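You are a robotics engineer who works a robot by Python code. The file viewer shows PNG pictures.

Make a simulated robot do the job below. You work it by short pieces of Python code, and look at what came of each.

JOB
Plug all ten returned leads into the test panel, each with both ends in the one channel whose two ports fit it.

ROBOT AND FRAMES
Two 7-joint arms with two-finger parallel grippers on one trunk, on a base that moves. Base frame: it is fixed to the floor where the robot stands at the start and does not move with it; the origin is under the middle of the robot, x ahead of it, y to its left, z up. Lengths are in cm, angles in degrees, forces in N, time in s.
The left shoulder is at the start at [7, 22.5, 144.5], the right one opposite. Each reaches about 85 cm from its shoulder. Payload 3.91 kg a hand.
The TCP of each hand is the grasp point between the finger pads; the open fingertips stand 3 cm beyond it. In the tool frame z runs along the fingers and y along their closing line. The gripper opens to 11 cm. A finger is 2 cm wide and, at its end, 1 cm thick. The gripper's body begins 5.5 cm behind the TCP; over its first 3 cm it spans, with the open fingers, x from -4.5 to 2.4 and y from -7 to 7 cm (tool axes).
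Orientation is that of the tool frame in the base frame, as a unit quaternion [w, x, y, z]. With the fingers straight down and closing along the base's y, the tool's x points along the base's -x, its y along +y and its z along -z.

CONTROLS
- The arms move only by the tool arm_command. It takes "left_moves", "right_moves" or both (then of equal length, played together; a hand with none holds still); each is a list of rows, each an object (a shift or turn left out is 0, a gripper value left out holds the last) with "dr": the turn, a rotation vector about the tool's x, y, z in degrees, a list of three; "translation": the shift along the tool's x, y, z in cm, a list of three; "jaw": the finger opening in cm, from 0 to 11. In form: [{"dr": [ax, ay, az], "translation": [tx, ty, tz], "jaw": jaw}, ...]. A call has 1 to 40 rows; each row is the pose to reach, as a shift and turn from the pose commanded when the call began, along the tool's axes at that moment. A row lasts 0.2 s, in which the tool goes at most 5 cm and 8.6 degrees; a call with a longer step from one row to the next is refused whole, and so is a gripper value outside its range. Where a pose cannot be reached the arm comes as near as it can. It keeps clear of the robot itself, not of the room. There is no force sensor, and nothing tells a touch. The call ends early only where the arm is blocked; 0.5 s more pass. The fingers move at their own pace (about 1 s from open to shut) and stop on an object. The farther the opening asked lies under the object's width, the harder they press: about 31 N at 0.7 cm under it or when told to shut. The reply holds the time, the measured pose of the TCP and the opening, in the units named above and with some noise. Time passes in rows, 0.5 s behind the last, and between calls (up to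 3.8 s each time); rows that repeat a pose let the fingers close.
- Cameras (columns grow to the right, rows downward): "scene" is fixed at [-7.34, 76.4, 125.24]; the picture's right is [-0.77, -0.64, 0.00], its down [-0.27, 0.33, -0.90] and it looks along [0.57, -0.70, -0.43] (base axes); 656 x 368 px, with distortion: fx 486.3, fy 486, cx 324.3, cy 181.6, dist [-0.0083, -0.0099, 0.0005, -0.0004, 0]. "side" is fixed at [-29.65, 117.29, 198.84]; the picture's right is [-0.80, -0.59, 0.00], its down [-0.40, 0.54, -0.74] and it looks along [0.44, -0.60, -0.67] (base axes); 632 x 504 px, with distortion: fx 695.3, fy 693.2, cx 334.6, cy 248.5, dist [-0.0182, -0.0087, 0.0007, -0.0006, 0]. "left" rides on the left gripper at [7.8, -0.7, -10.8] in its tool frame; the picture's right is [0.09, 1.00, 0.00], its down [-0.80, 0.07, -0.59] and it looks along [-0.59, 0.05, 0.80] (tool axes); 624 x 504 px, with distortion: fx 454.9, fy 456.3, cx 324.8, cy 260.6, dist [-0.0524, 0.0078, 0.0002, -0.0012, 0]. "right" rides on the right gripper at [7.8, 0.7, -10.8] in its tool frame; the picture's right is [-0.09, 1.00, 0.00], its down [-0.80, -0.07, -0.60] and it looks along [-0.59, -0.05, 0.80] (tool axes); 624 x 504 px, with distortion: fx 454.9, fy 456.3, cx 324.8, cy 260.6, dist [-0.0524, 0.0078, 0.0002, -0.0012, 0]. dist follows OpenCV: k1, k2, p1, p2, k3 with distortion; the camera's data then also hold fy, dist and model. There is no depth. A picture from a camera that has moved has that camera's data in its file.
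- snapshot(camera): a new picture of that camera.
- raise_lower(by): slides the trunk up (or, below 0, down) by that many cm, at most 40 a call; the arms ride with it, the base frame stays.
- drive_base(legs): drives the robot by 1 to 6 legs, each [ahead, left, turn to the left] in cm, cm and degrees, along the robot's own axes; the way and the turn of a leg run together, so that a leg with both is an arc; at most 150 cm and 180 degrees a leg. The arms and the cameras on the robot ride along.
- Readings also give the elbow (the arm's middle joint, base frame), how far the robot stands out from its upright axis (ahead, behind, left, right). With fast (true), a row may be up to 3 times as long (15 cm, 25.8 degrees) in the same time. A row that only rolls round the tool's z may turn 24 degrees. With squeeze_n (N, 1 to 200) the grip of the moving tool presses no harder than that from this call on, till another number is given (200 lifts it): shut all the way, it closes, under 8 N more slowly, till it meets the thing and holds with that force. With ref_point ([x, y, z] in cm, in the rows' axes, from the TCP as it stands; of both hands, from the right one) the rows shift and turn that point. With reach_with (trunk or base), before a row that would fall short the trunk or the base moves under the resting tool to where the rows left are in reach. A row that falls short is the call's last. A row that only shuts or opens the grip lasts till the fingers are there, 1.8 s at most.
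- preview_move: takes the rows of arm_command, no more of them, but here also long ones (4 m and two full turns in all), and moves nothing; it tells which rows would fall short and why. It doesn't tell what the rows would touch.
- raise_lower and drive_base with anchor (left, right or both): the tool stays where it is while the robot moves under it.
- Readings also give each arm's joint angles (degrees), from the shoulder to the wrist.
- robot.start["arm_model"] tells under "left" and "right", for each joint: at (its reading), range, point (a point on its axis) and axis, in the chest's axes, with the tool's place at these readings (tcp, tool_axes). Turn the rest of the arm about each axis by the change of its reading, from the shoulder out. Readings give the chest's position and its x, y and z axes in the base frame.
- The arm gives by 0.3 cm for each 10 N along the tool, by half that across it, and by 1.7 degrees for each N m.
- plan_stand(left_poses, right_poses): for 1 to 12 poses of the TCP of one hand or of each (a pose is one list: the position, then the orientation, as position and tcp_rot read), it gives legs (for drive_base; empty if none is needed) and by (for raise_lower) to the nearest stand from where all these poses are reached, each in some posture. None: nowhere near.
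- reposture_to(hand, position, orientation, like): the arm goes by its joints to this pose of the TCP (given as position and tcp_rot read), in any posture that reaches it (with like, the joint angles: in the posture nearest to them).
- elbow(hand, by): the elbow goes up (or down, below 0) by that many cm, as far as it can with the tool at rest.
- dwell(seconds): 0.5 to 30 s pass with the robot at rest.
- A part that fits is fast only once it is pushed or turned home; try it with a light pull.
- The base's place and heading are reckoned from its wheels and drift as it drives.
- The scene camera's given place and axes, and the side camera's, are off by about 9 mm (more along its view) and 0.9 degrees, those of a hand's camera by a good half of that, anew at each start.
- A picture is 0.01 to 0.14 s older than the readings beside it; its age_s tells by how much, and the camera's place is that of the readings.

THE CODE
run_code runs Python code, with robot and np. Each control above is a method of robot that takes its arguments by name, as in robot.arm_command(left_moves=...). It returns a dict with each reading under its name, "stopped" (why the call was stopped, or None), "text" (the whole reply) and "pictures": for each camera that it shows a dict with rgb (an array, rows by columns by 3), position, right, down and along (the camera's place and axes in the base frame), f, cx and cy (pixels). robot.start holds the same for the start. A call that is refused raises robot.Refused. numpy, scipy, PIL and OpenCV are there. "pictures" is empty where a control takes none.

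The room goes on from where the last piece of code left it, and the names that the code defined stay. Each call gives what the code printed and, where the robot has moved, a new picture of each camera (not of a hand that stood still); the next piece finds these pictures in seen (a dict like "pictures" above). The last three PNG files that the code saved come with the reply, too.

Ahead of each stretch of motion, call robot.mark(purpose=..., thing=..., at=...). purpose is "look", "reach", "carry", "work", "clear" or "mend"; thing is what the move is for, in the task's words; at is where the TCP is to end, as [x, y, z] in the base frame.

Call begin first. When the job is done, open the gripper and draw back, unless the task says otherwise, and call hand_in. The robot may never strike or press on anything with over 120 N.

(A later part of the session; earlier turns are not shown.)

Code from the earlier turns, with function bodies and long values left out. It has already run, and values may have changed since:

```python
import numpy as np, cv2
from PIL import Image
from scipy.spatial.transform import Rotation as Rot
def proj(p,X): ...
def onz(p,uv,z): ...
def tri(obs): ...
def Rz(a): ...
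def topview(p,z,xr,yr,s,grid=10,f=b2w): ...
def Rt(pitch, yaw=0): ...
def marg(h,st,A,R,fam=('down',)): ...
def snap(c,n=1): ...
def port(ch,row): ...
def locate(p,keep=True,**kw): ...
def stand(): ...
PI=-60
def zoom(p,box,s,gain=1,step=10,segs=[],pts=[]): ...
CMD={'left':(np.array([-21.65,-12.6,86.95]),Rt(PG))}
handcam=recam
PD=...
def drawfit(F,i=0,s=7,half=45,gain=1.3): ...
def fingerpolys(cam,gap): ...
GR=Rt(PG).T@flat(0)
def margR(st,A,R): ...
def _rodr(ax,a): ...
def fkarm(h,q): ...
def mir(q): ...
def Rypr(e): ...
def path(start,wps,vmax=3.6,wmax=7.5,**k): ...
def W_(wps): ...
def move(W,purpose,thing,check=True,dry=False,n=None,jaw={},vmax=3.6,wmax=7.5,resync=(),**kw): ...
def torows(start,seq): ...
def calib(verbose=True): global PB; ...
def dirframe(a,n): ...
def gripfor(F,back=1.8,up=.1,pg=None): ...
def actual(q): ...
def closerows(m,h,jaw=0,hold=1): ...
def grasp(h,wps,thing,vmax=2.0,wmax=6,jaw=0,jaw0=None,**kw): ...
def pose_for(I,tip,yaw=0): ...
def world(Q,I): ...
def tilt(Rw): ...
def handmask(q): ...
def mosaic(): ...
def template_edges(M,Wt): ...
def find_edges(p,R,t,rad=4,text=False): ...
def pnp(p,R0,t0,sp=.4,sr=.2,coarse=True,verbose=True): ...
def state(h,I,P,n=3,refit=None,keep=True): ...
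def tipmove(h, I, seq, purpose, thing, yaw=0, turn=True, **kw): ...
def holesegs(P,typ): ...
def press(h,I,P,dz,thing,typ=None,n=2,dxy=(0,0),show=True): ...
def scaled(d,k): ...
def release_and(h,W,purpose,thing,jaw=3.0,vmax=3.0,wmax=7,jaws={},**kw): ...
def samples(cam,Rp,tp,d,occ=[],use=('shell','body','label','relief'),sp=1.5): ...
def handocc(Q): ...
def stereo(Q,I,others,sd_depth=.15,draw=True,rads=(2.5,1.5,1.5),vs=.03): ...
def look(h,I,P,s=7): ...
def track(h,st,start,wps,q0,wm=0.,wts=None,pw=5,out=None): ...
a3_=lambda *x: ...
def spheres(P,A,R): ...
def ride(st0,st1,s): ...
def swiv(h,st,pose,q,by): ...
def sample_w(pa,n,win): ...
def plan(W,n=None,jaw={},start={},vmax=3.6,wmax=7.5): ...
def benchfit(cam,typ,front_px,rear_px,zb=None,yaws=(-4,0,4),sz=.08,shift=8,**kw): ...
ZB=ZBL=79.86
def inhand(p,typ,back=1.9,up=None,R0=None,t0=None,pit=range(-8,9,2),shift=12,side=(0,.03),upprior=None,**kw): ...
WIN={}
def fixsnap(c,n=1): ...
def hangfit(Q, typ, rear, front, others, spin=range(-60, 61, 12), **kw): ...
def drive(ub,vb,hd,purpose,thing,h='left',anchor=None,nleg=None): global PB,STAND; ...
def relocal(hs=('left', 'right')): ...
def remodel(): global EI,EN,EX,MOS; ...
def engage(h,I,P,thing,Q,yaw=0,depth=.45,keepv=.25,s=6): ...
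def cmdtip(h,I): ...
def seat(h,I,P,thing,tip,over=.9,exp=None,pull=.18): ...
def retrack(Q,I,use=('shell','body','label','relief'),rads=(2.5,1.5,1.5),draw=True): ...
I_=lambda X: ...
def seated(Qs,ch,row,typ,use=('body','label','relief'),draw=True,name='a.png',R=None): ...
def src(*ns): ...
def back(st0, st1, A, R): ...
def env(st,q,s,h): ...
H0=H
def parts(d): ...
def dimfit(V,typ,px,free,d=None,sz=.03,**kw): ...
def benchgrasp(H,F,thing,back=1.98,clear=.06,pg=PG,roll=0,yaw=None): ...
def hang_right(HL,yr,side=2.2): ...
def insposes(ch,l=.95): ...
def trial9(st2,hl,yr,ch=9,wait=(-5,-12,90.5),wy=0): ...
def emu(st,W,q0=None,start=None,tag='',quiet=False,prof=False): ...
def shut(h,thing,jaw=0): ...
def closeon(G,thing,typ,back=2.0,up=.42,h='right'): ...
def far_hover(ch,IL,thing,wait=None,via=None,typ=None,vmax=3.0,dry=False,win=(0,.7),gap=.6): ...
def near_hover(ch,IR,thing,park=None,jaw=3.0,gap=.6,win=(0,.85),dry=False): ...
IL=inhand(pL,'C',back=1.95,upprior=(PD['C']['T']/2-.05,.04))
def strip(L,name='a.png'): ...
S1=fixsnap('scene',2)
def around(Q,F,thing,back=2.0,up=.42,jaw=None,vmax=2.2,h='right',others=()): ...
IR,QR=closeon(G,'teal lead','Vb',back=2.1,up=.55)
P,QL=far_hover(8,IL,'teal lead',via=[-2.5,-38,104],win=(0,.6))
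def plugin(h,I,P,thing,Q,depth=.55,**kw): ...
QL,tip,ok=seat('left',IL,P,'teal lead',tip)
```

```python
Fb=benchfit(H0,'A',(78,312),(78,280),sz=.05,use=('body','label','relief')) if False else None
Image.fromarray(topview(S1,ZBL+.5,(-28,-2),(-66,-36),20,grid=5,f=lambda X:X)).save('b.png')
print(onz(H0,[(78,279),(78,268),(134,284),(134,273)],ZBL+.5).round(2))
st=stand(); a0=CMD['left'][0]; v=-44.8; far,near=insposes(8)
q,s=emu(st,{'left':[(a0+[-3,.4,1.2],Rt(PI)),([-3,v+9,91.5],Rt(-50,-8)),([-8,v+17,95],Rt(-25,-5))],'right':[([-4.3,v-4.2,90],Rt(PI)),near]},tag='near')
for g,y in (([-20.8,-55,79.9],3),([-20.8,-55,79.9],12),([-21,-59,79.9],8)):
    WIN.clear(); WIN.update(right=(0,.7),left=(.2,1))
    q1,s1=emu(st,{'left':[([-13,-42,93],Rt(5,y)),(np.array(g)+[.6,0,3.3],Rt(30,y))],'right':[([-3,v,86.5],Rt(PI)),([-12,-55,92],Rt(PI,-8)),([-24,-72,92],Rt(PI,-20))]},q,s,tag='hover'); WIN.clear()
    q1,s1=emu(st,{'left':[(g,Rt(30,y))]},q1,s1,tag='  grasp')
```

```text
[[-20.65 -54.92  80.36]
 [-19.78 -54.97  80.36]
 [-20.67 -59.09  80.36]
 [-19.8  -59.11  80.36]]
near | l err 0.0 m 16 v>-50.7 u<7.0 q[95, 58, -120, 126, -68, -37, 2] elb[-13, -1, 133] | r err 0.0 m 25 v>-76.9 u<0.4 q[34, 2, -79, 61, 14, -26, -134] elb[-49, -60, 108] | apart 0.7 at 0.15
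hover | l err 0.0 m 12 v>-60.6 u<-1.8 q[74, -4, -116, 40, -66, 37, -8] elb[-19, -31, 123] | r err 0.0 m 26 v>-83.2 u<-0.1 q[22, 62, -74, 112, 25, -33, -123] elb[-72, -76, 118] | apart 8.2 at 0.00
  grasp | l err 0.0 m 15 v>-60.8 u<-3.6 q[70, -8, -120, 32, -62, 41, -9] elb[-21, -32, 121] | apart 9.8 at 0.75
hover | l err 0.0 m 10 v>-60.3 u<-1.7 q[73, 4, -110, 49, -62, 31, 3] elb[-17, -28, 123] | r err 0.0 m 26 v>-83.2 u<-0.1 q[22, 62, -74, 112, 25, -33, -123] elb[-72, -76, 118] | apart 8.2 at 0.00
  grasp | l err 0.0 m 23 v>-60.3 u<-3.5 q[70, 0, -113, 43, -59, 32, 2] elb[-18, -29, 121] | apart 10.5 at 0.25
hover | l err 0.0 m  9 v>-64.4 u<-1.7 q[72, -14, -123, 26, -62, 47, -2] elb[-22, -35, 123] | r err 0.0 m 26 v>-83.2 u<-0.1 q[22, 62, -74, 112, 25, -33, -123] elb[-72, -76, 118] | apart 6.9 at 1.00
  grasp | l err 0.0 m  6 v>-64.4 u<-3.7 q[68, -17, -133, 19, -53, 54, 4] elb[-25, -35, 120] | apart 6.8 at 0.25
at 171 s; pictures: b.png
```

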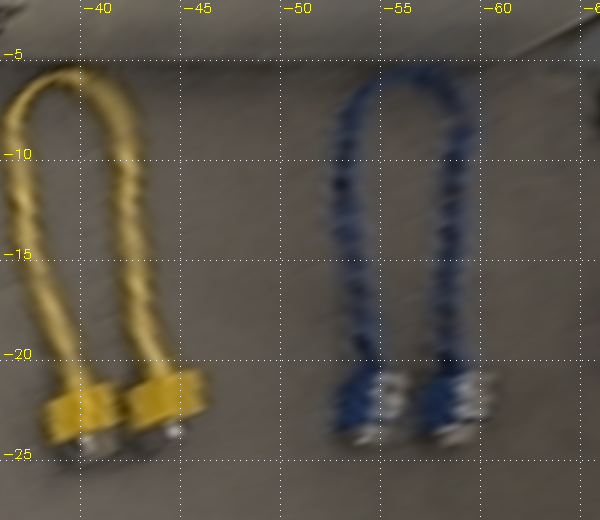

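```python
P,QR=near_hover(8,IR,'teal lead',park=[([-3,v+9,91.5],Rt(-50,-8)),([-9,v+16,95],Rt(-20,-3))],win=(0,.8))
```

```text
| r err 0.0 m 27 v>-76.9 u<0.2 q[35, 4, -78, 65, 13, -29, -134] elb[-50, -61, 108] | l err 0.0 m 12 v>-50.7 u<7.0 q[94, 56, -116, 124, -72, -30, 5] elb[-13, -2, 133] | apart 2.7 at 0.00
right apex [  0.05 -44.76  86.72] ypr [  0.8 -60.   -0.5] cmd [  0.16 -44.81  86.78] gap 1.91 q [34, 5, -77, 66, 13, -29, -135] elbow [-50. -61. 108.] t 175.9 zc 132.45
left apex [ -9.22 -28.73  95.28] ypr [ -2.8 -19.5  -0. ] cmd [ -9.  -28.8  95. ] gap 3.02 q [97, 55, -118, 125, -71, -29, 7] elbow [-13.  -3. 133.] t 175.9 zc 132.45
pnp right n 244+636/889 rms 0.27 dx [0.11 0.06 0.05 0.08 0.12 0.09] sd [0.01 0.01 0.01]
tip-port [-0.282  0.145  0.552] tilt [-0.12  0.18  0.18]
at 176 s; pictures: scene, right, left, side, a.png
```

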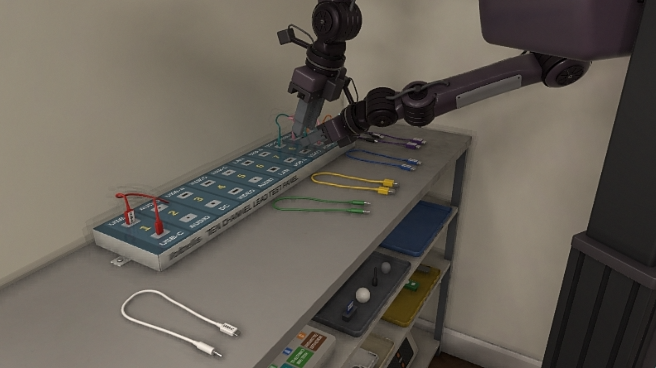

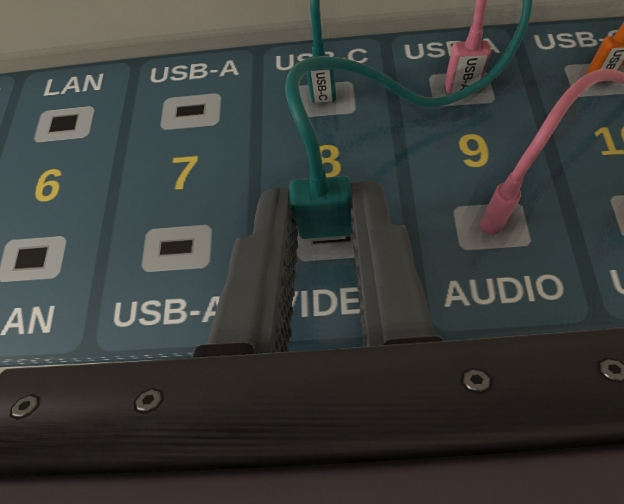

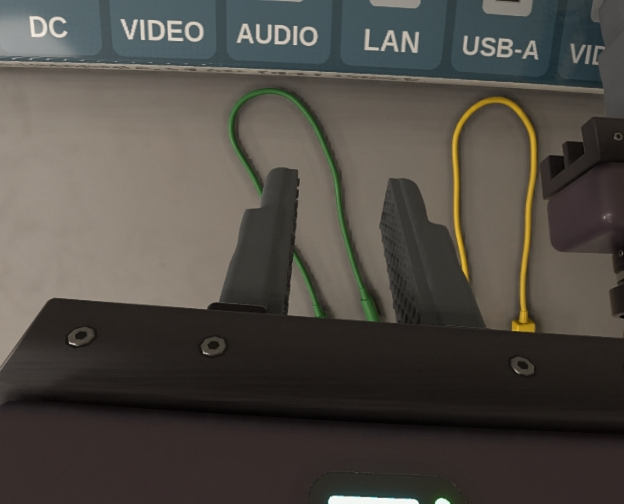

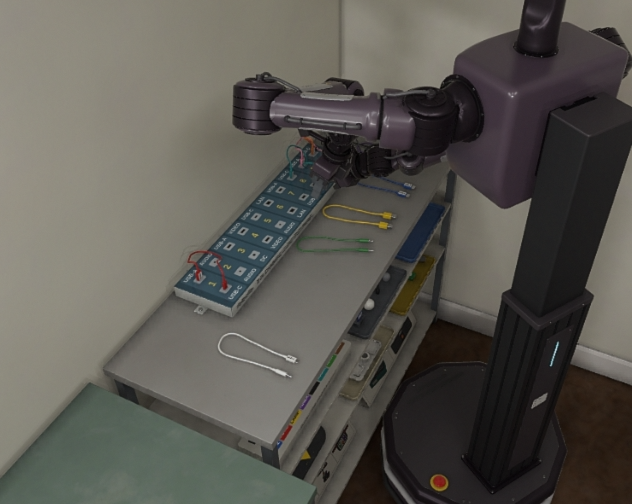

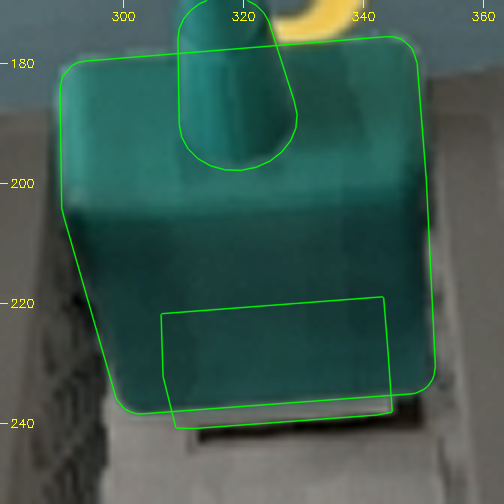

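```python
QR,tip,ok=plugin('right',IR,P,'teal lead',QR,depth=.55)
```

```text
pnp right n 222+615/846 rms 0.26 dx [0.05 0.03 0.04 0.03 0.1  0.1 ] sd [0.01 0.01 0.01]
tip-port [-0.025  0.038 -0.189] tilt [-0.09 -0.28  0.14]
commanded tip [ 0.    0.01 -0.55] short by [-0.02  0.02  0.36] gap 1.91 t 177.4
pnp right n 203+625/836 rms 0.28 dx [0.11 0.14 0.08 0.11 0.23 0.16] sd [0.01 0.01 0.01]
tip-port [-0.009  0.033 -0.843] tilt [ 0.01 -0.91  0.03]
commanded tip [ 0.    0.01 -1.75] short by [-0.01  0.02  0.91] gap 1.91 t 178.4
pnp right n 207+626/842 rms 0.28 dx [-0.01  0.1  -0.03  0.04  0.13  0.06] sd [0.01 0.01 0.01]
tip-port [-0.02   0.032 -0.843] tilt [-0.15  0.43  0.21]
commanded tip [-0.01  0.03 -0.66] short by [-0.01  0.   -0.18] gap 1.91 t 179.3
HOLDS body front above panel 0.11
at 179 s; pictures: scene, right, side, b.png, a.png
```

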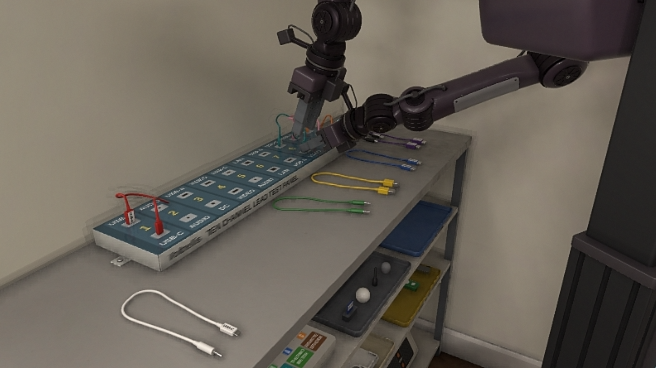

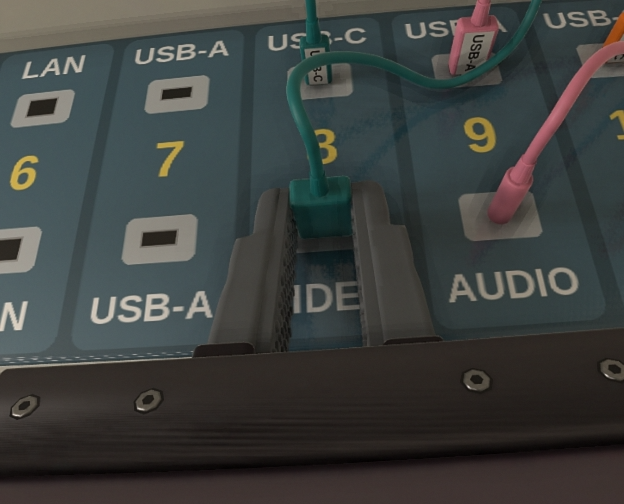

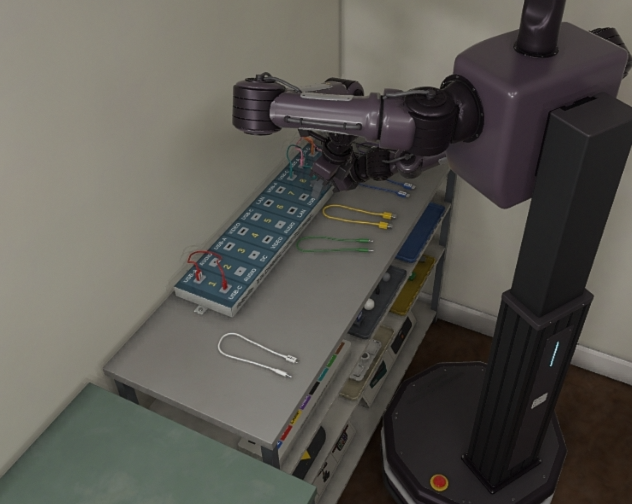

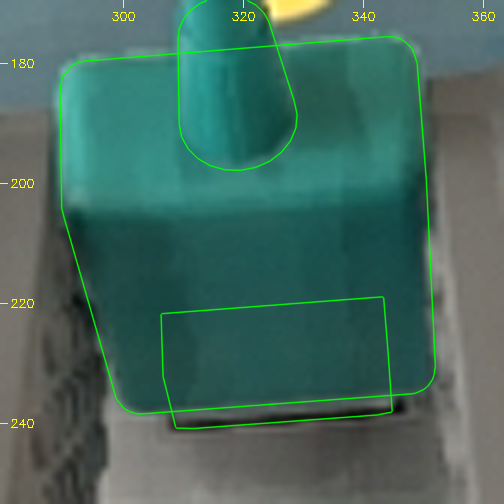

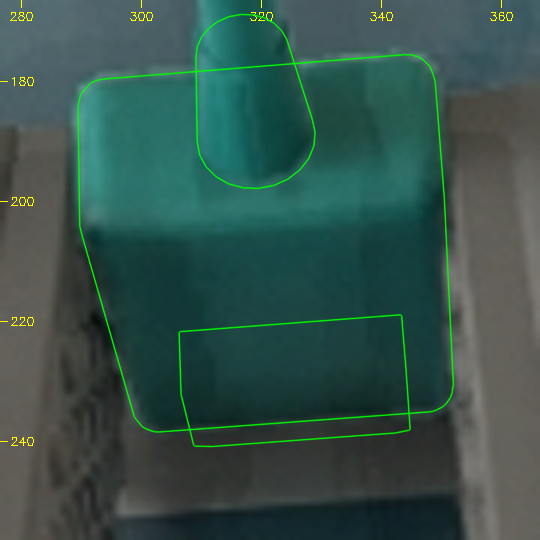

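```python
st=stand(); b0=CMD['right'][0]; g=np.array([-20.95,-54.9,79.9])
for tk in ([-20,-70,92,-20],[-16,-71,92,-10],[-18,-71,92,-30]):
    WIN.clear(); WIN.update(right=(0,.8),left=(.2,1))
    WB={'left':[([-14,-41,92],Rt(8,2)),(g+[.6,0,3.3],Rt(30,3))],'right':[(b0+[-3,0,1.2],Rt(PI)),([-10,-55,91],Rt(PI,-6)),(tk[:3],Rt(PI,tk[3]))]}
    q1,s1=emu(st,WB,tag='hover'); WIN.clear(); q1,s1=emu(st,{'left':[(g,Rt(30,3))]},q1,s1,tag='  grasp')
    HL=(np.array([-13,-46,116.5]),Rt(-28,15)); hv,G=hang_right(HL,8,side=0)
    WIN.update(right=(.55,1)); q2,s2=emu(st,{'left':[(g+[0,0,5],Rt(28,3)),([-20,-53,101],Rt(5,8)),HL],'right':[(hv[0]+[-3,-5,1],hv[1])]},q1,s1,tag='  lift'); WIN.clear()
    q2,s2=emu(st,{'right':[G]},q2,s2,tag='  take')
far,near=insposes(7); v=far[0][1]; wt=([-5,v-14,90.5],Rt(PI))
q3,s3=emu(st,{'left':[([-3,v,104],Rt(-54,3)),(np.array(far[0])+[-1.5,0,5],far[1]),far],'right':[wt]},q2,s2,'far ')
q3,s3=emu(st,{'left':[([-3,v+9,91.5],Rt(-50,-8)),([-9,v+16,95],Rt(-20,-3))],'right':[near]},q3,s3,'near')
```

```text
hover | l err 0.0 m 13 v>-60.5 u<-2.2 q[74, -3, -116, 41, -65, 38, -7] elb[-18, -31, 123] | r err 0.0 m 27 v>-81.8 u<-0.0 q[23, 54, -71, 109, 22, -37, -125] elb[-70, -75, 115] | apart 6.9 at 1.00
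  grasp | l err 0.0 m 15 v>-60.6 u<-3.7 q[70, -8, -121, 33, -62, 41, -8] elb[-21, -32, 121] | apart 6.6 at 0.50
  lift | l err 0.0 m  1 v>-60.6 u<-4.3 q[134, 5, -117, 105, -81, 19, 45] elb[-21, -23, 152] | r err 0.0 m 31 v>-81.8 u<-18.0 q[27, 45, -78, 113, 10, -32, -134] elb[-66, -73, 112] | apart 4.7 at 0.20
  take | r err 0.0 m 31 v>-80.2 u<-8.6 q[31, 23, -80, 91, 11, -31, -136] elb[-57, -67, 108] | apart 10.7 at 1.00
hover | l err 0.0 m 13 v>-60.5 u<-2.2 q[74, -3, -116, 41, -65, 38, -7] elb[-18, -31, 123] | r err 0.0 m 27 v>-82.6 u<-0.0 q[29, 53, -68, 101, 7, -26, -120] elb[-68, -76, 115] | apart 6.3 at 1.00
  grasp | l err 0.0 m 15 v>-60.6 u<-3.7 q[70, -8, -121, 33, -62, 41, -8] elb[-21, -32, 121] | apart 6.4 at 0.00
  lift | l err 0.0 m  1 v>-60.6 u<-4.3 q[134, 5, -117, 105, -81, 19, 45] elb[-21, -23, 152] | r err 0.0 m 31 v>-82.5 u<-15.6 q[26, 45, -77, 113, 10, -32, -135] elb[-66, -73, 112] | apart 3.8 at 0.20
  take | r err 0.0 m 31 v>-80.0 u<-8.6 q[30, 23, -80, 91, 11, -31, -137] elb[-57, -67, 108] | apart 10.7 at 1.00
hover | l err 0.0 m 13 v>-60.5 u<-2.2 q[74, -3, -116, 41, -65, 38, -7] elb[-18, -31, 123] | r err 0.0 m 27 v>-80.1 u<-0.0 q[24, 45, -71, 104, 31, -46, -129] elb[-67, -73, 112] | apart 4.6 at 1.00
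  grasp | l err 0.0 m 15 v>-60.6 u<-3.7 q[70, -8, -121, 33, -62, 41, -8] elb[-21, -32, 121] | apart 4.7 at 0.00
  lift | l err 0.0 m  1 v>-60.6 u<-4.3 q[134, 5, -117, 105, -81, 19, 45] elb[-21, -23, 152] | r err 0.0 m 31 v>-80.6 u<-16.6 q[28, 45, -79, 113, 10, -32, -134] elb[-66, -74, 112] | apart 2.2 at 0.20
  take | r err 0.0 m 31 v>-80.3 u<-8.6 q[31, 23, -81, 91, 12, -31, -136] elb[-57, -67, 108] | apart 10.7 at 1.00
far  | l err 0.2 m  0 v>-53.5 u<7.6 q[81, 12, -143, 74, -50, -54, 18] elb[-14, -24, 126] | r err 0.0 m 37 v>-75.2 u<-5.0 q[35, 23, -75, 87, 8, -32, -131] elb[-56, -68, 109] | apart 2.1 at 0.75
near | l err 0.0 m  2 v>-45.2 u<7.2 q[108, 68, -133, 130, -64, -31, -5] elb[-16, 4, 135] | r err 0.0 m 18 v>-74.9 u<0.4 q[34, -5, -84, 57, 19, -30, -133] elb[-48, -56, 108] | apart 3.0 at 0.00
at 179 s; pictures: none, as the robot has not moved
```

```python
WIN.clear(); WIN.update(right=(0,.8),left=(.2,1))
WB={'left':[([-14,-41,92],Rt(8,2)),(g+[.6,0,3.3],Rt(30,2))],'right':[(b0+[-3,0,1.2],Rt(PI)),([-10,-55,91],Rt(PI,-6)),([-20,-69.5,92],Rt(PI,-18))]}
emu(st,WB); release_and('right',WB,'reach','blue lead',jaw=3.3,vmax=3.4); WIN.clear()
H=handcam(snap('left',3)); u=proj(H,[[-22.9,-54.9,80.5],[-20.65,-54.9,80.5]])
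F=benchfit(H,'A',u[0],u[1],sz=.05,shift=10); Image.fromarray(drawfit(F,0,6,55,1.5)).save('a.png')
```

```text
| l err 0.0 m 13 v>-60.7 u<-2.2 q[74, -4, -117, 40, -65, 39, -8] elb[-19, -31, 123] | r err 0.0 m 27 v>-82.0 u<-0.0 q[23, 54, -71, 109, 21, -35, -125] elb[-70, -75, 115] | apart 6.3 at 1.00
left apex [-20.31 -54.78  83.58] ypr [ 2.2 30.2 -0. ] cmd [-20.35 -54.9   83.2 ] gap 3.02 q [74, -2, -113, 42, -67, 35, -9] elbow [-18. -30. 123.] t 184.0 zc 132.43
right apex [-20.32 -69.74  91.97] ypr [-18.9 -59.9   0.7] cmd [-20.  -69.5  92. ] gap 3.26 q [22, 54, -69, 110, 21, -35, -126] elbow [-71. -75. 115.] t 184.0 zc 132.43
fit n 189 chi 0.53 dx [-0.09 -0.01  0.06 -0.02  0.42 -0.35] sd [0.04 0.01 0.03 0.44 0.23 0.21] {}
plug front [-23.26 -54.83  80.33] bench 79.92 ypr [-0.4 -0.4  0. ]
at 184 s; pictures: scene, right, left, side, a.png
```

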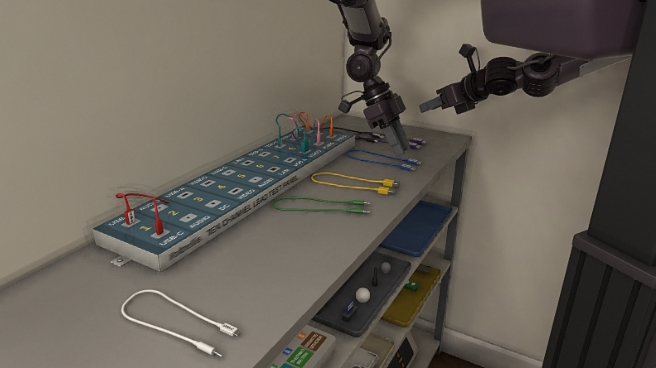

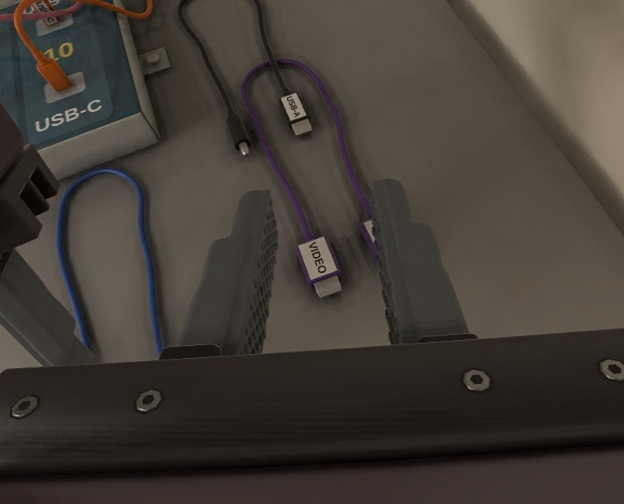

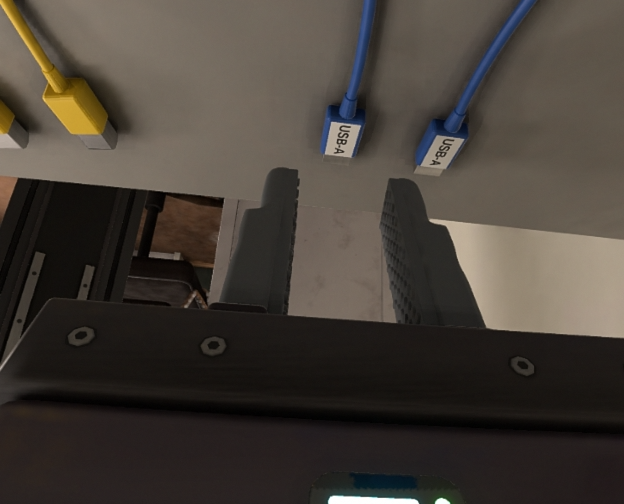

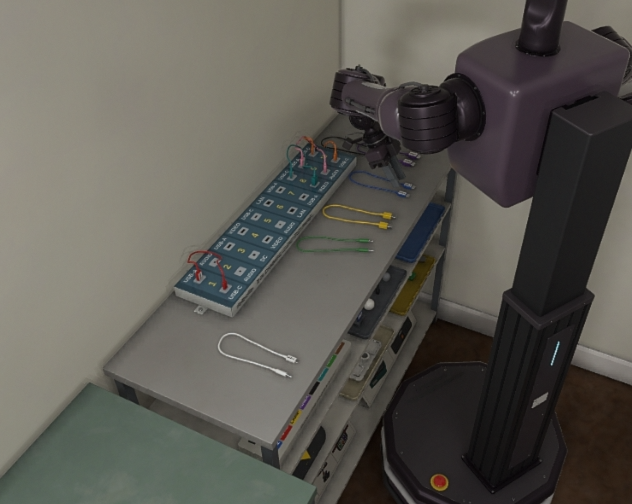

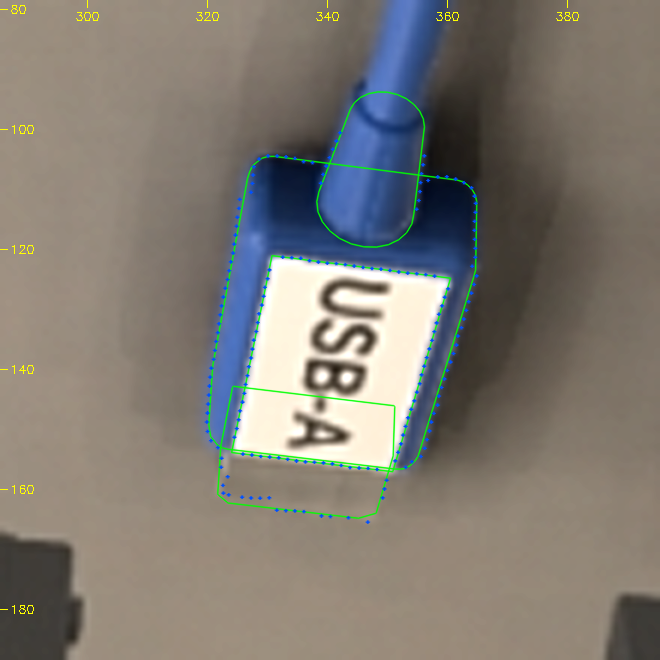

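```python
HY=H
H=handcam(snap('left',3)); print(actual(H)[0]); F=benchfit(H,'A',u[0],u[1],sz=.07,shift=10)
benchgrasp(H,F,'blue lead',back=1.98,clear=.06)
pL=snap('left',3); IL=inhand(pL,'A',back=1.98,upprior=(PD['A']['T']/2-.06,.04)); Image.fromarray(drawfit(IL,0,6,45,1.5)).save('a.png')
```

```text
[-20.302 -54.73   83.594]
fit n 188 chi 0.52 dx [-0.11 -0.01  0.08 -0.04  0.48 -0.35] sd [0.05 0.01 0.03 0.44 0.24 0.21] {}
plug front [-23.23 -54.83  80.35] bench 79.94 ypr [-0.3 -0.5  0. ]
left apex [-21.43 -55.15  79.99] ypr [-0.3 30.1 -0.1] cmd [-21.25 -54.84  80.  ] gap 1.42 q [70, -10, -122, 30, -64, 42, -12] elbow [-22. -33. 121.] t 186.0 zc 132.43
fit n 124 chi 0.45 dx [-0.06 -0.03  0.04  0.34 -0.44 -0.  ] sd [0.05 0.01 0.03 0.44 0.19 0.24] {}
in hand: front/side/up [1.898 0.003 0.361] rot [ 0.34 -0.44 -0.  ] tip [2.848 0.003 0.369] coarse 0.133 (0, 0, 0)
at 186 s; pictures: scene, left, side, a.png
```

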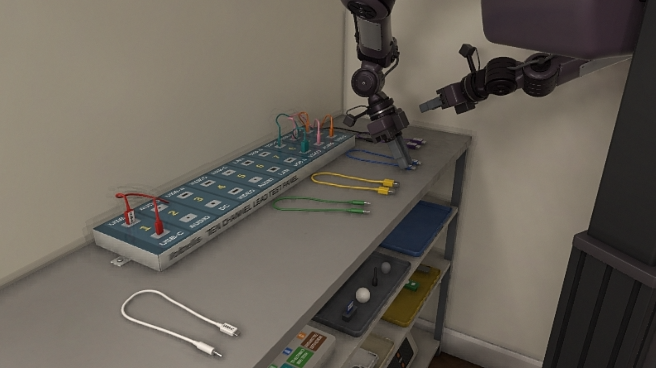

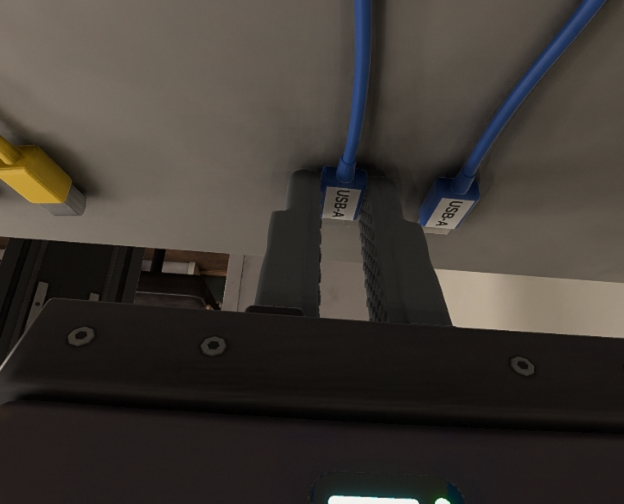

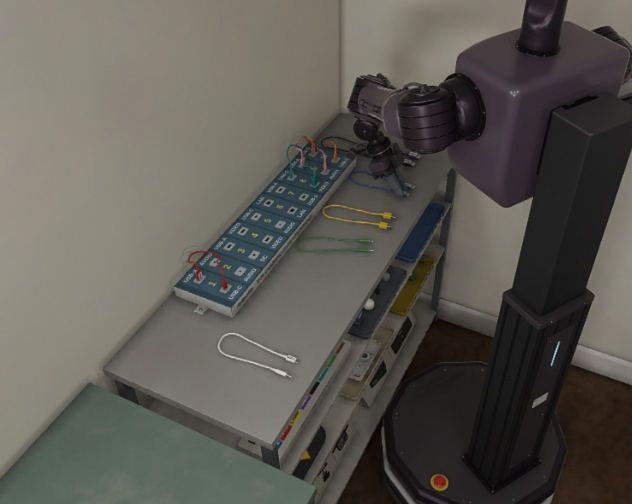

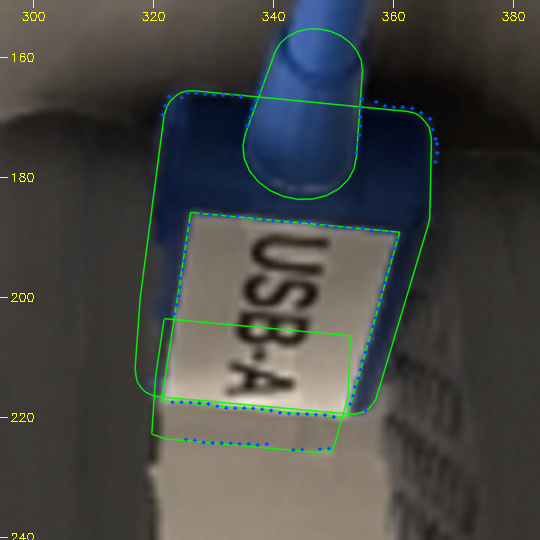

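```python
a=CMD['left'][0]
W={'left':[(a+[0,0,5],Rt(28,1)),([-21,-54,100],Rt(8,7)),([-19,-51.5,110.5],Rt(-12,13)),([-15,-46,116.5],Rt(-27,18))]}
emu(stand(),W); move(W,'carry','blue lead',vmax=2.4,wmax=6)
```

```text
| l err 0.0 m  1 v>-61.4 u<-4.7 q[135, 4, -117, 106, -81, 22, 50] elb[-22, -24, 153] | apart 4.5 at 0.20
left apex [-15.11 -46.21 116.38] ypr [ 18.  -27.    0.5] cmd [-15.  -46.  116.5] gap 1.42 q [142, 0, -123, 108, -72, 28, 53] elbow [-26. -24. 155.] t 190.2 zc 132.49
at 190 s; pictures: scene, left, side
```

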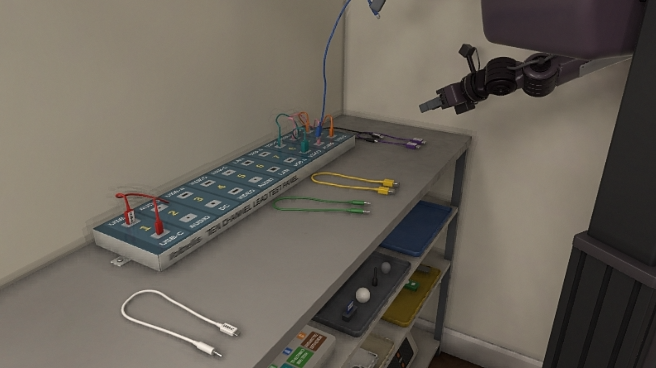

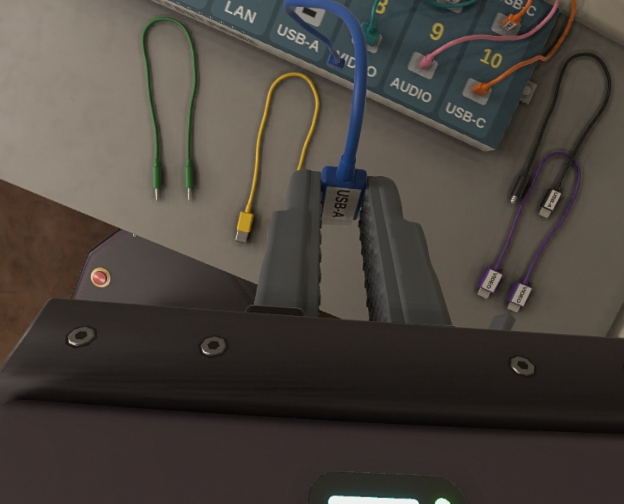

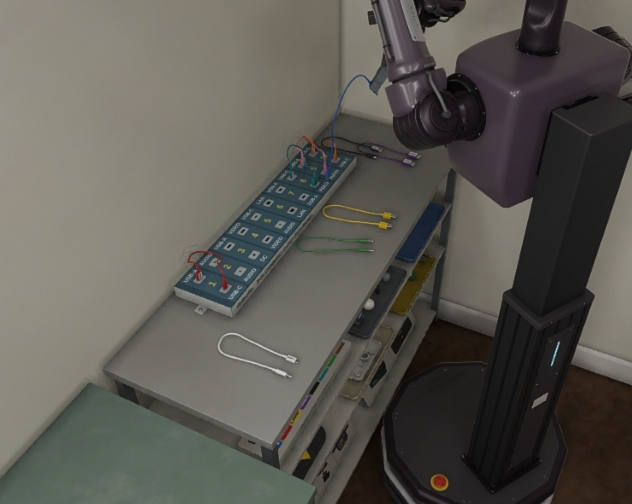

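```python
def hangpics(exp):
    S1=fixsnap('scene',2); S2=fixsnap('side',2); QL=locate(snap('left',2),verbose=False) or handcam(snap('left',2)); L=[]
    for q,h,s in((S1,24,9),(S2,24,9),(QL,55,4)):
        u=proj(q,[exp])[0]; m=np.clip(u.astype(int),h,[q['rgb'].shape[1]-h,q['rgb'].shape[0]-h]); L.append(zoom(q,(m[0]-h,m[1]-h,m[0]+h,m[1]+h),s,1.5,10 if h<30 else 20,pts=[u]))
    strip(L); return S1,S2,QL
S1,S2,QL=hangpics(CMD['left'][0]+Rz(18)@[6,0,-28.5])
```

```text
at 195 s; pictures: a.png
```

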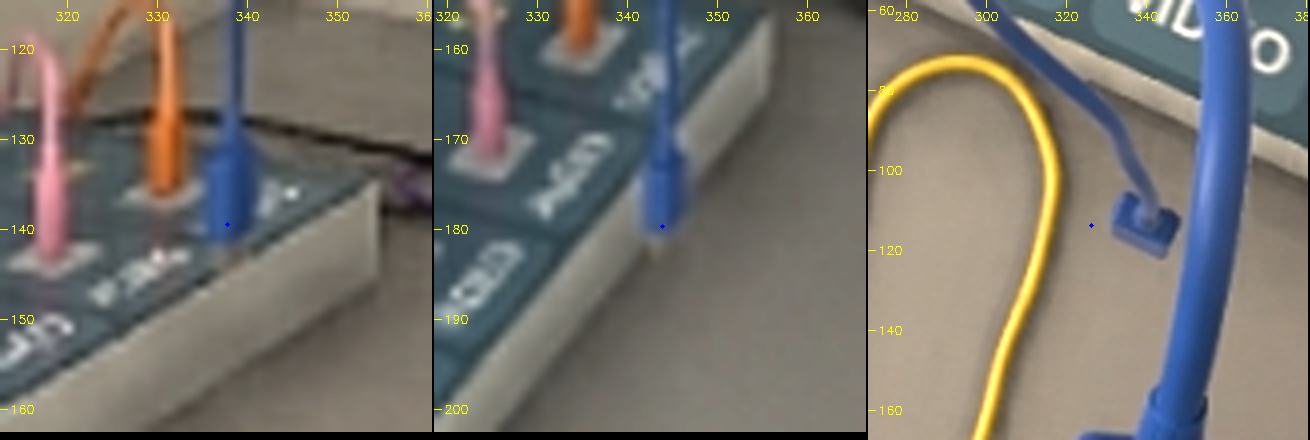

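```python
def approach(c,yr,thing,jaw=None,short=4.0,via=None,typ='Ab',vmax=3.2):
    G=c+[0,0,.85]+Rz(yr)@[.45,0,0]; hv=(G+Rz(yr)@[-short,0,1.0],Rt(-59,yr)); b0,S0=CMD['right']
    W={'right':(via or [])+[hv]}; emu(stand(),W); move(W,'reach',thing,vmax=vmax,jaw={'right':jaw} if jaw else {})
    QR=locate(snap('right',3),verbose=False) or handcam(snap('right',3)); L=PD[typ]['L']; u=proj(QR,[c+[0,0,L/2],c-[0,0,L/2]]); print(u.round(1))
    m=u.mean(0).astype(int); Image.fromarray(zoom(QR,(m[0]-60,m[1]-60,m[0]+60,m[1]+60),6,1.3,20,pts=u)).save('a.png'); return QR,u
c,e=tri([(S1,(338,136)),(S2,(344,176)),(QL,(340,113))]); print(c,e)
QR,u=approach(c,-4,'blue lead',via=[([-17.5,-52,92],Rt(PI,-8))])
```

```text
[ -8.766 -45.267  88.346] [array([0.1, 0.2]), array([-0.1, -0.2]), array([-0.2, -0.1])]
 | r err 0.0 m 25 v>-81.7 u<-12.1 q[25, 21, -83, 97, 31, -42, -145] elb[-59, -65, 107] | apart 9.9 at 1.00
right apex [-12.47 -45.15  90.25] ypr [ -4.7 -58.9   0.4] cmd [-12.31 -45.02  90.2 ] gap 3.26 q [23, 21, -81, 98, 32, -42, -148] elbow [-60. -65. 106.] t 197.1 zc 132.48
[[314.9 113.1]
 [320.3 149. ]]
at 197 s; pictures: scene, right, side, a.png
```

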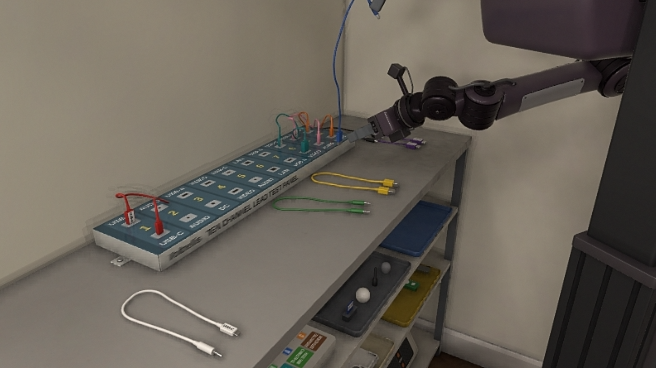

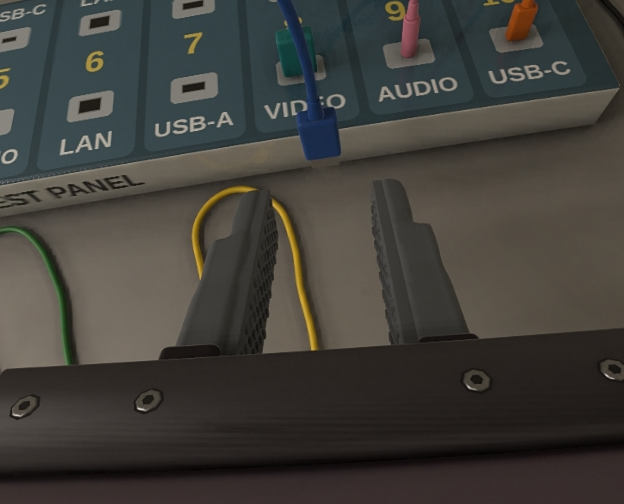

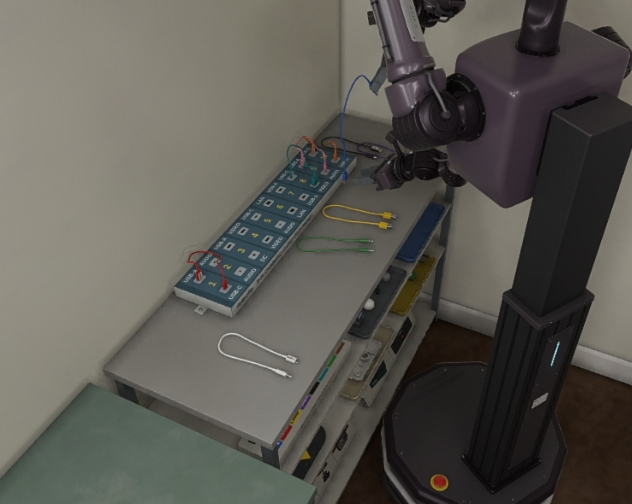

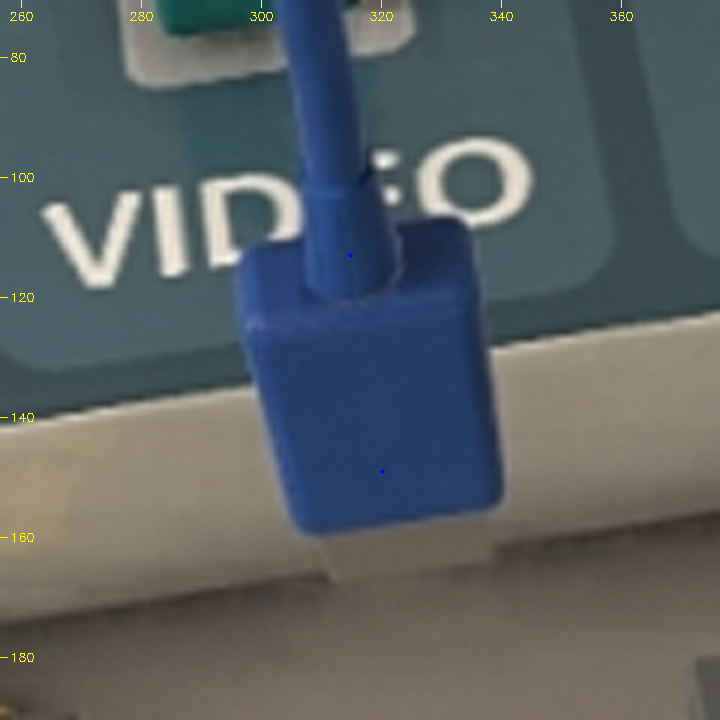

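```python
def takehang(Q,F,thing,typ,back=2.05,up=.47,h='right'):
    A,R=gripfor(F,back,up); CMD[h]=actual(Q); n=F['R'][:,2]
    grasp(h,[(A+n*1.5+[0,0,.15],R),(A,R)],thing,vmax=1.5)
    p=snap(h,3); p['whiteplug']=F['views'][0].get('whiteplug'); Q=locate(p,verbose=False) or handcam(p); A2,R2=actual(Q); e=GR.T@(R2.T@(F['ts'][0]-A2)); print('expected',e.round(2),'pitch %.1f'%np.degrees(Rot.from_matrix(GR.T@R2.T@F['R']).as_rotvec())[1])
    I=inhand(p,typ,back=e[0],up=e[2],pit=(-4,-2,0,2,4),shift=7,upprior=(e[2],.07)); Image.fromarray(drawfit(I,0,6,40,1.6)).save('b.png'); CMD[h]=(A2,R2); return I,Q
F=hangfit(QR,'Ab',(315.5,116),(322,152),[(S1,(338,136)),(QL,(340,113))],spin=range(-24,25,8))
IR,QR=takehang(QR,F,'blue lead','Ab')
```

```text
fit n 184 chi 0.57 dx [-0.1   0.    0.01  1.37  0.24  0.78] sd [0.09 0.06 0.06 0.91 0.53 0.32] {}
tri [ -8.77 -45.28  88.33] [array([-0.5, -1.7]), array([0.2, 0.2]), array([-0. ,  0.1])] coarse 0.119 front [ -8.9  -45.35  87.23] grip ypr [  1.8 -60.2  -3.8]
right apex [ -8.4  -45.3   89.32] ypr [  1.9 -60.2  -3.9] cmd [ -8.44 -45.3   89.28] gap 1.44 q [27, 17, -80, 89, 25, -38, -145] elbow [-57. -64. 107.] t 199.2 zc 132.48
expected [ 2.03 -0.01  0.56] pitch -0.1
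fit n 72 chi 0.25 dx [ 0.01 -0.04  0.03  0.17 -1.43  0.06] sd [0.11 0.02 0.05 0.64 0.62 0.49] {}
in hand: front/side/up [ 2.039 -0.004  0.554] rot [0.17 0.57 0.05] tip [ 2.989 -0.004  0.545] coarse 0.097 (0, 2, 0)
at 199 s; pictures: scene, right, side, a.png, b.png
```

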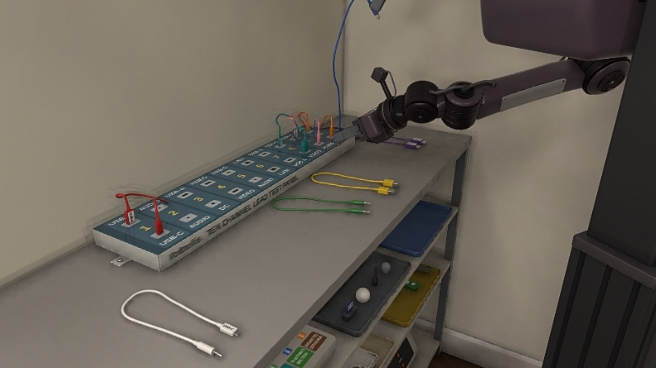

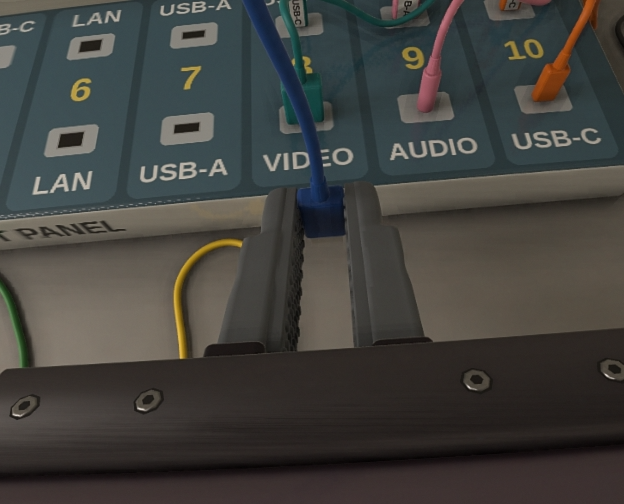

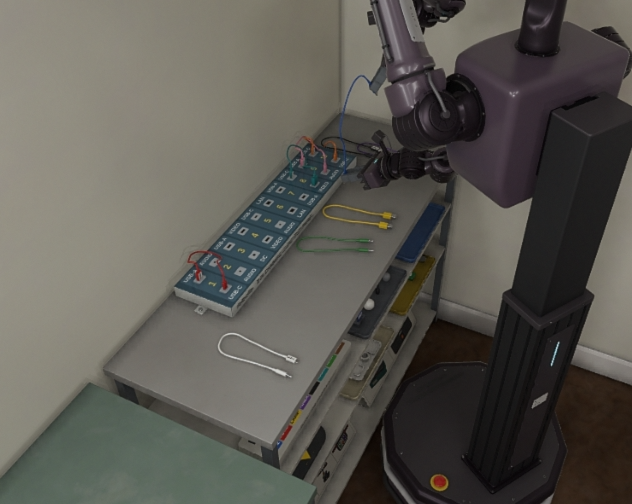

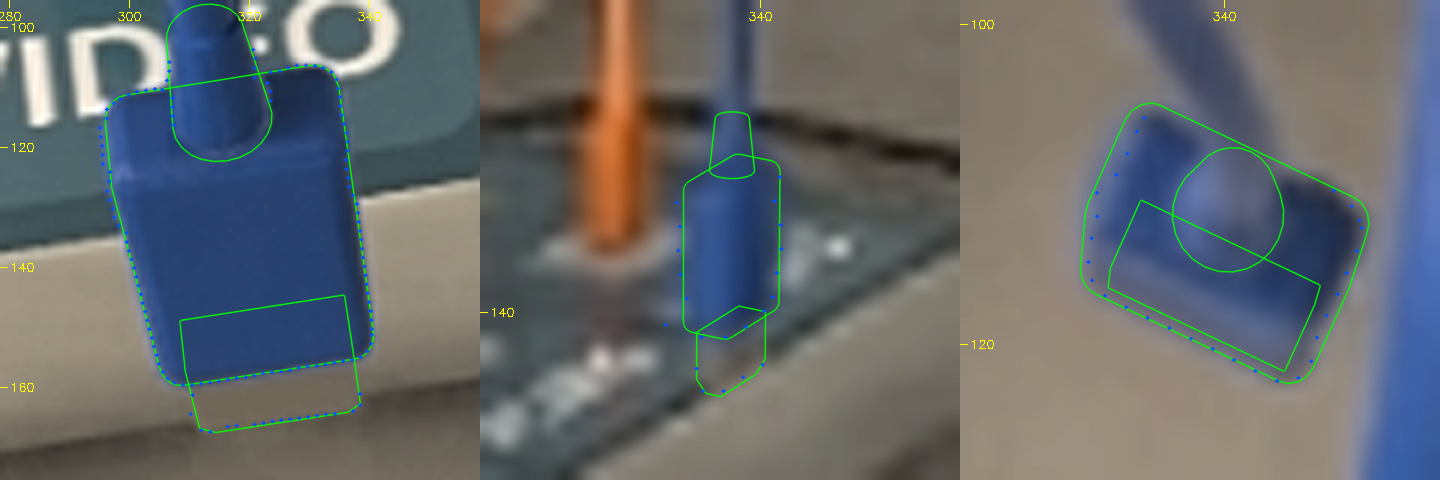

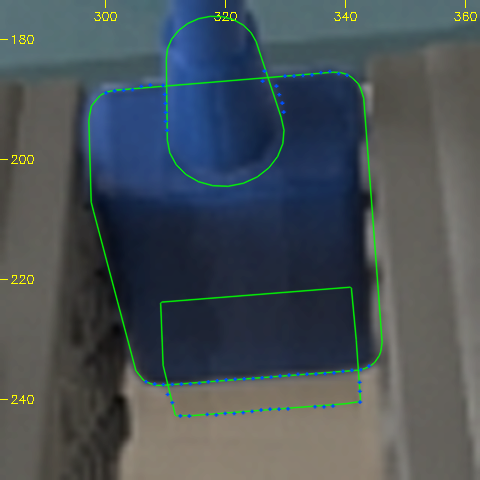

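```python
far_hover(7,IL,'blue lead',dry=True,via=[-3,-37,104],win=(0,.6))
hv=pose_for(IL,port(7,1)+[0,0,-1.8]); print(marg('left',stand(),hv[0],hv[1],('out','up')))
```

```text
| l err 0.5 m  0 v>-54.0 u<7.2 q[82, 12, -143, 76, -53, -54, 21] elb[-14, -24, 127] | r err 0.0 m 28 v>-75.2 u<-5.0 q[31, 22, -71, 86, 7, -32, -135] elb[-56, -67, 108] | apart 2.8 at 0.85
rows 15 every row is in reach
(np.float64(47.765990871105004), array([ 44.278,  33.444, -94.905,  74.371,  29.02 , -67.234, -89.437]), array([[-44.751, -18.622, 132.408],
       [-41.07 , -12.668, 132.409],
       [-33.993, -11.212, 127.051],
       [-17.785,  -9.574, 113.647],
       [-14.594, -31.626,  95.763],
       [-12.059, -38.526,  94.275],
       [ -7.276, -38.49 ,  91.56 ]]))
at 199 s; pictures: scene, side
```

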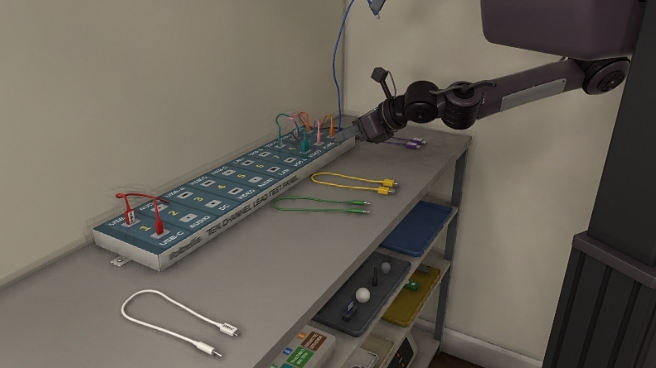

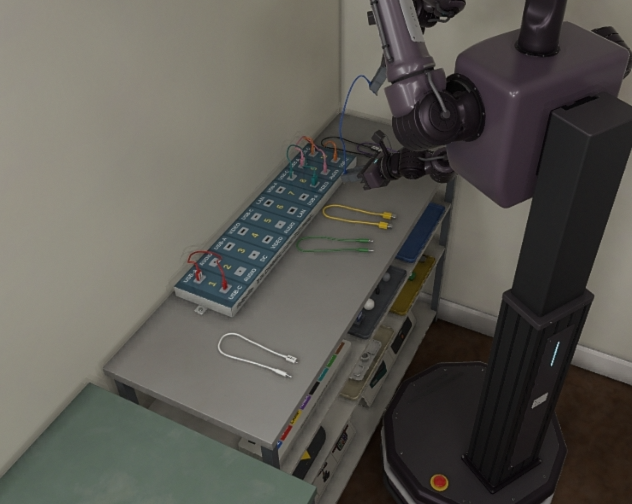

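```python
P,QL=far_hover(7,IL,'blue lead',via=[-3,-37,104],win=(0,.6),vmax=2.8)
```

```text
| l err 0.5 m  0 v>-54.0 u<7.2 q[82, 12, -143, 76, -53, -54, 21] elb[-14, -24, 127] | r err 0.0 m 28 v>-75.2 u<-5.0 q[31, 22, -71, 86, 7, -32, -135] elb[-56, -67, 108] | apart 2.8 at 0.85
left apex [  7.27 -38.64  86.29] ypr [  0.3 -60.4   0.1] cmd [  7.2  -38.4   86.65] gap 1.42 q [82, 13, -141, 77, -54, -56, 20] elbow [-13. -23. 126.] t 203.5 zc 132.16
right apex [ -5.06 -52.32  90.68] ypr [  0.9 -59.9  -0.8] cmd [ -5.  -52.4  90.5] gap 1.44 q [30, 22, -69, 88, 7, -33, -137] elbow [-57. -67. 108.] t 203.5 zc 132.16
pnp left n 99+283/384 rms 0.26 dx [ 0.12  0.1   0.06 -0.02  0.03 -0.02] sd [0.03 0.02 0.02]
tip-port [-0.197 -0.07   0.32 ] tilt [ 0.14 -0.03 -0.07]
at 204 s; pictures: scene, right, left, side, a.png
```

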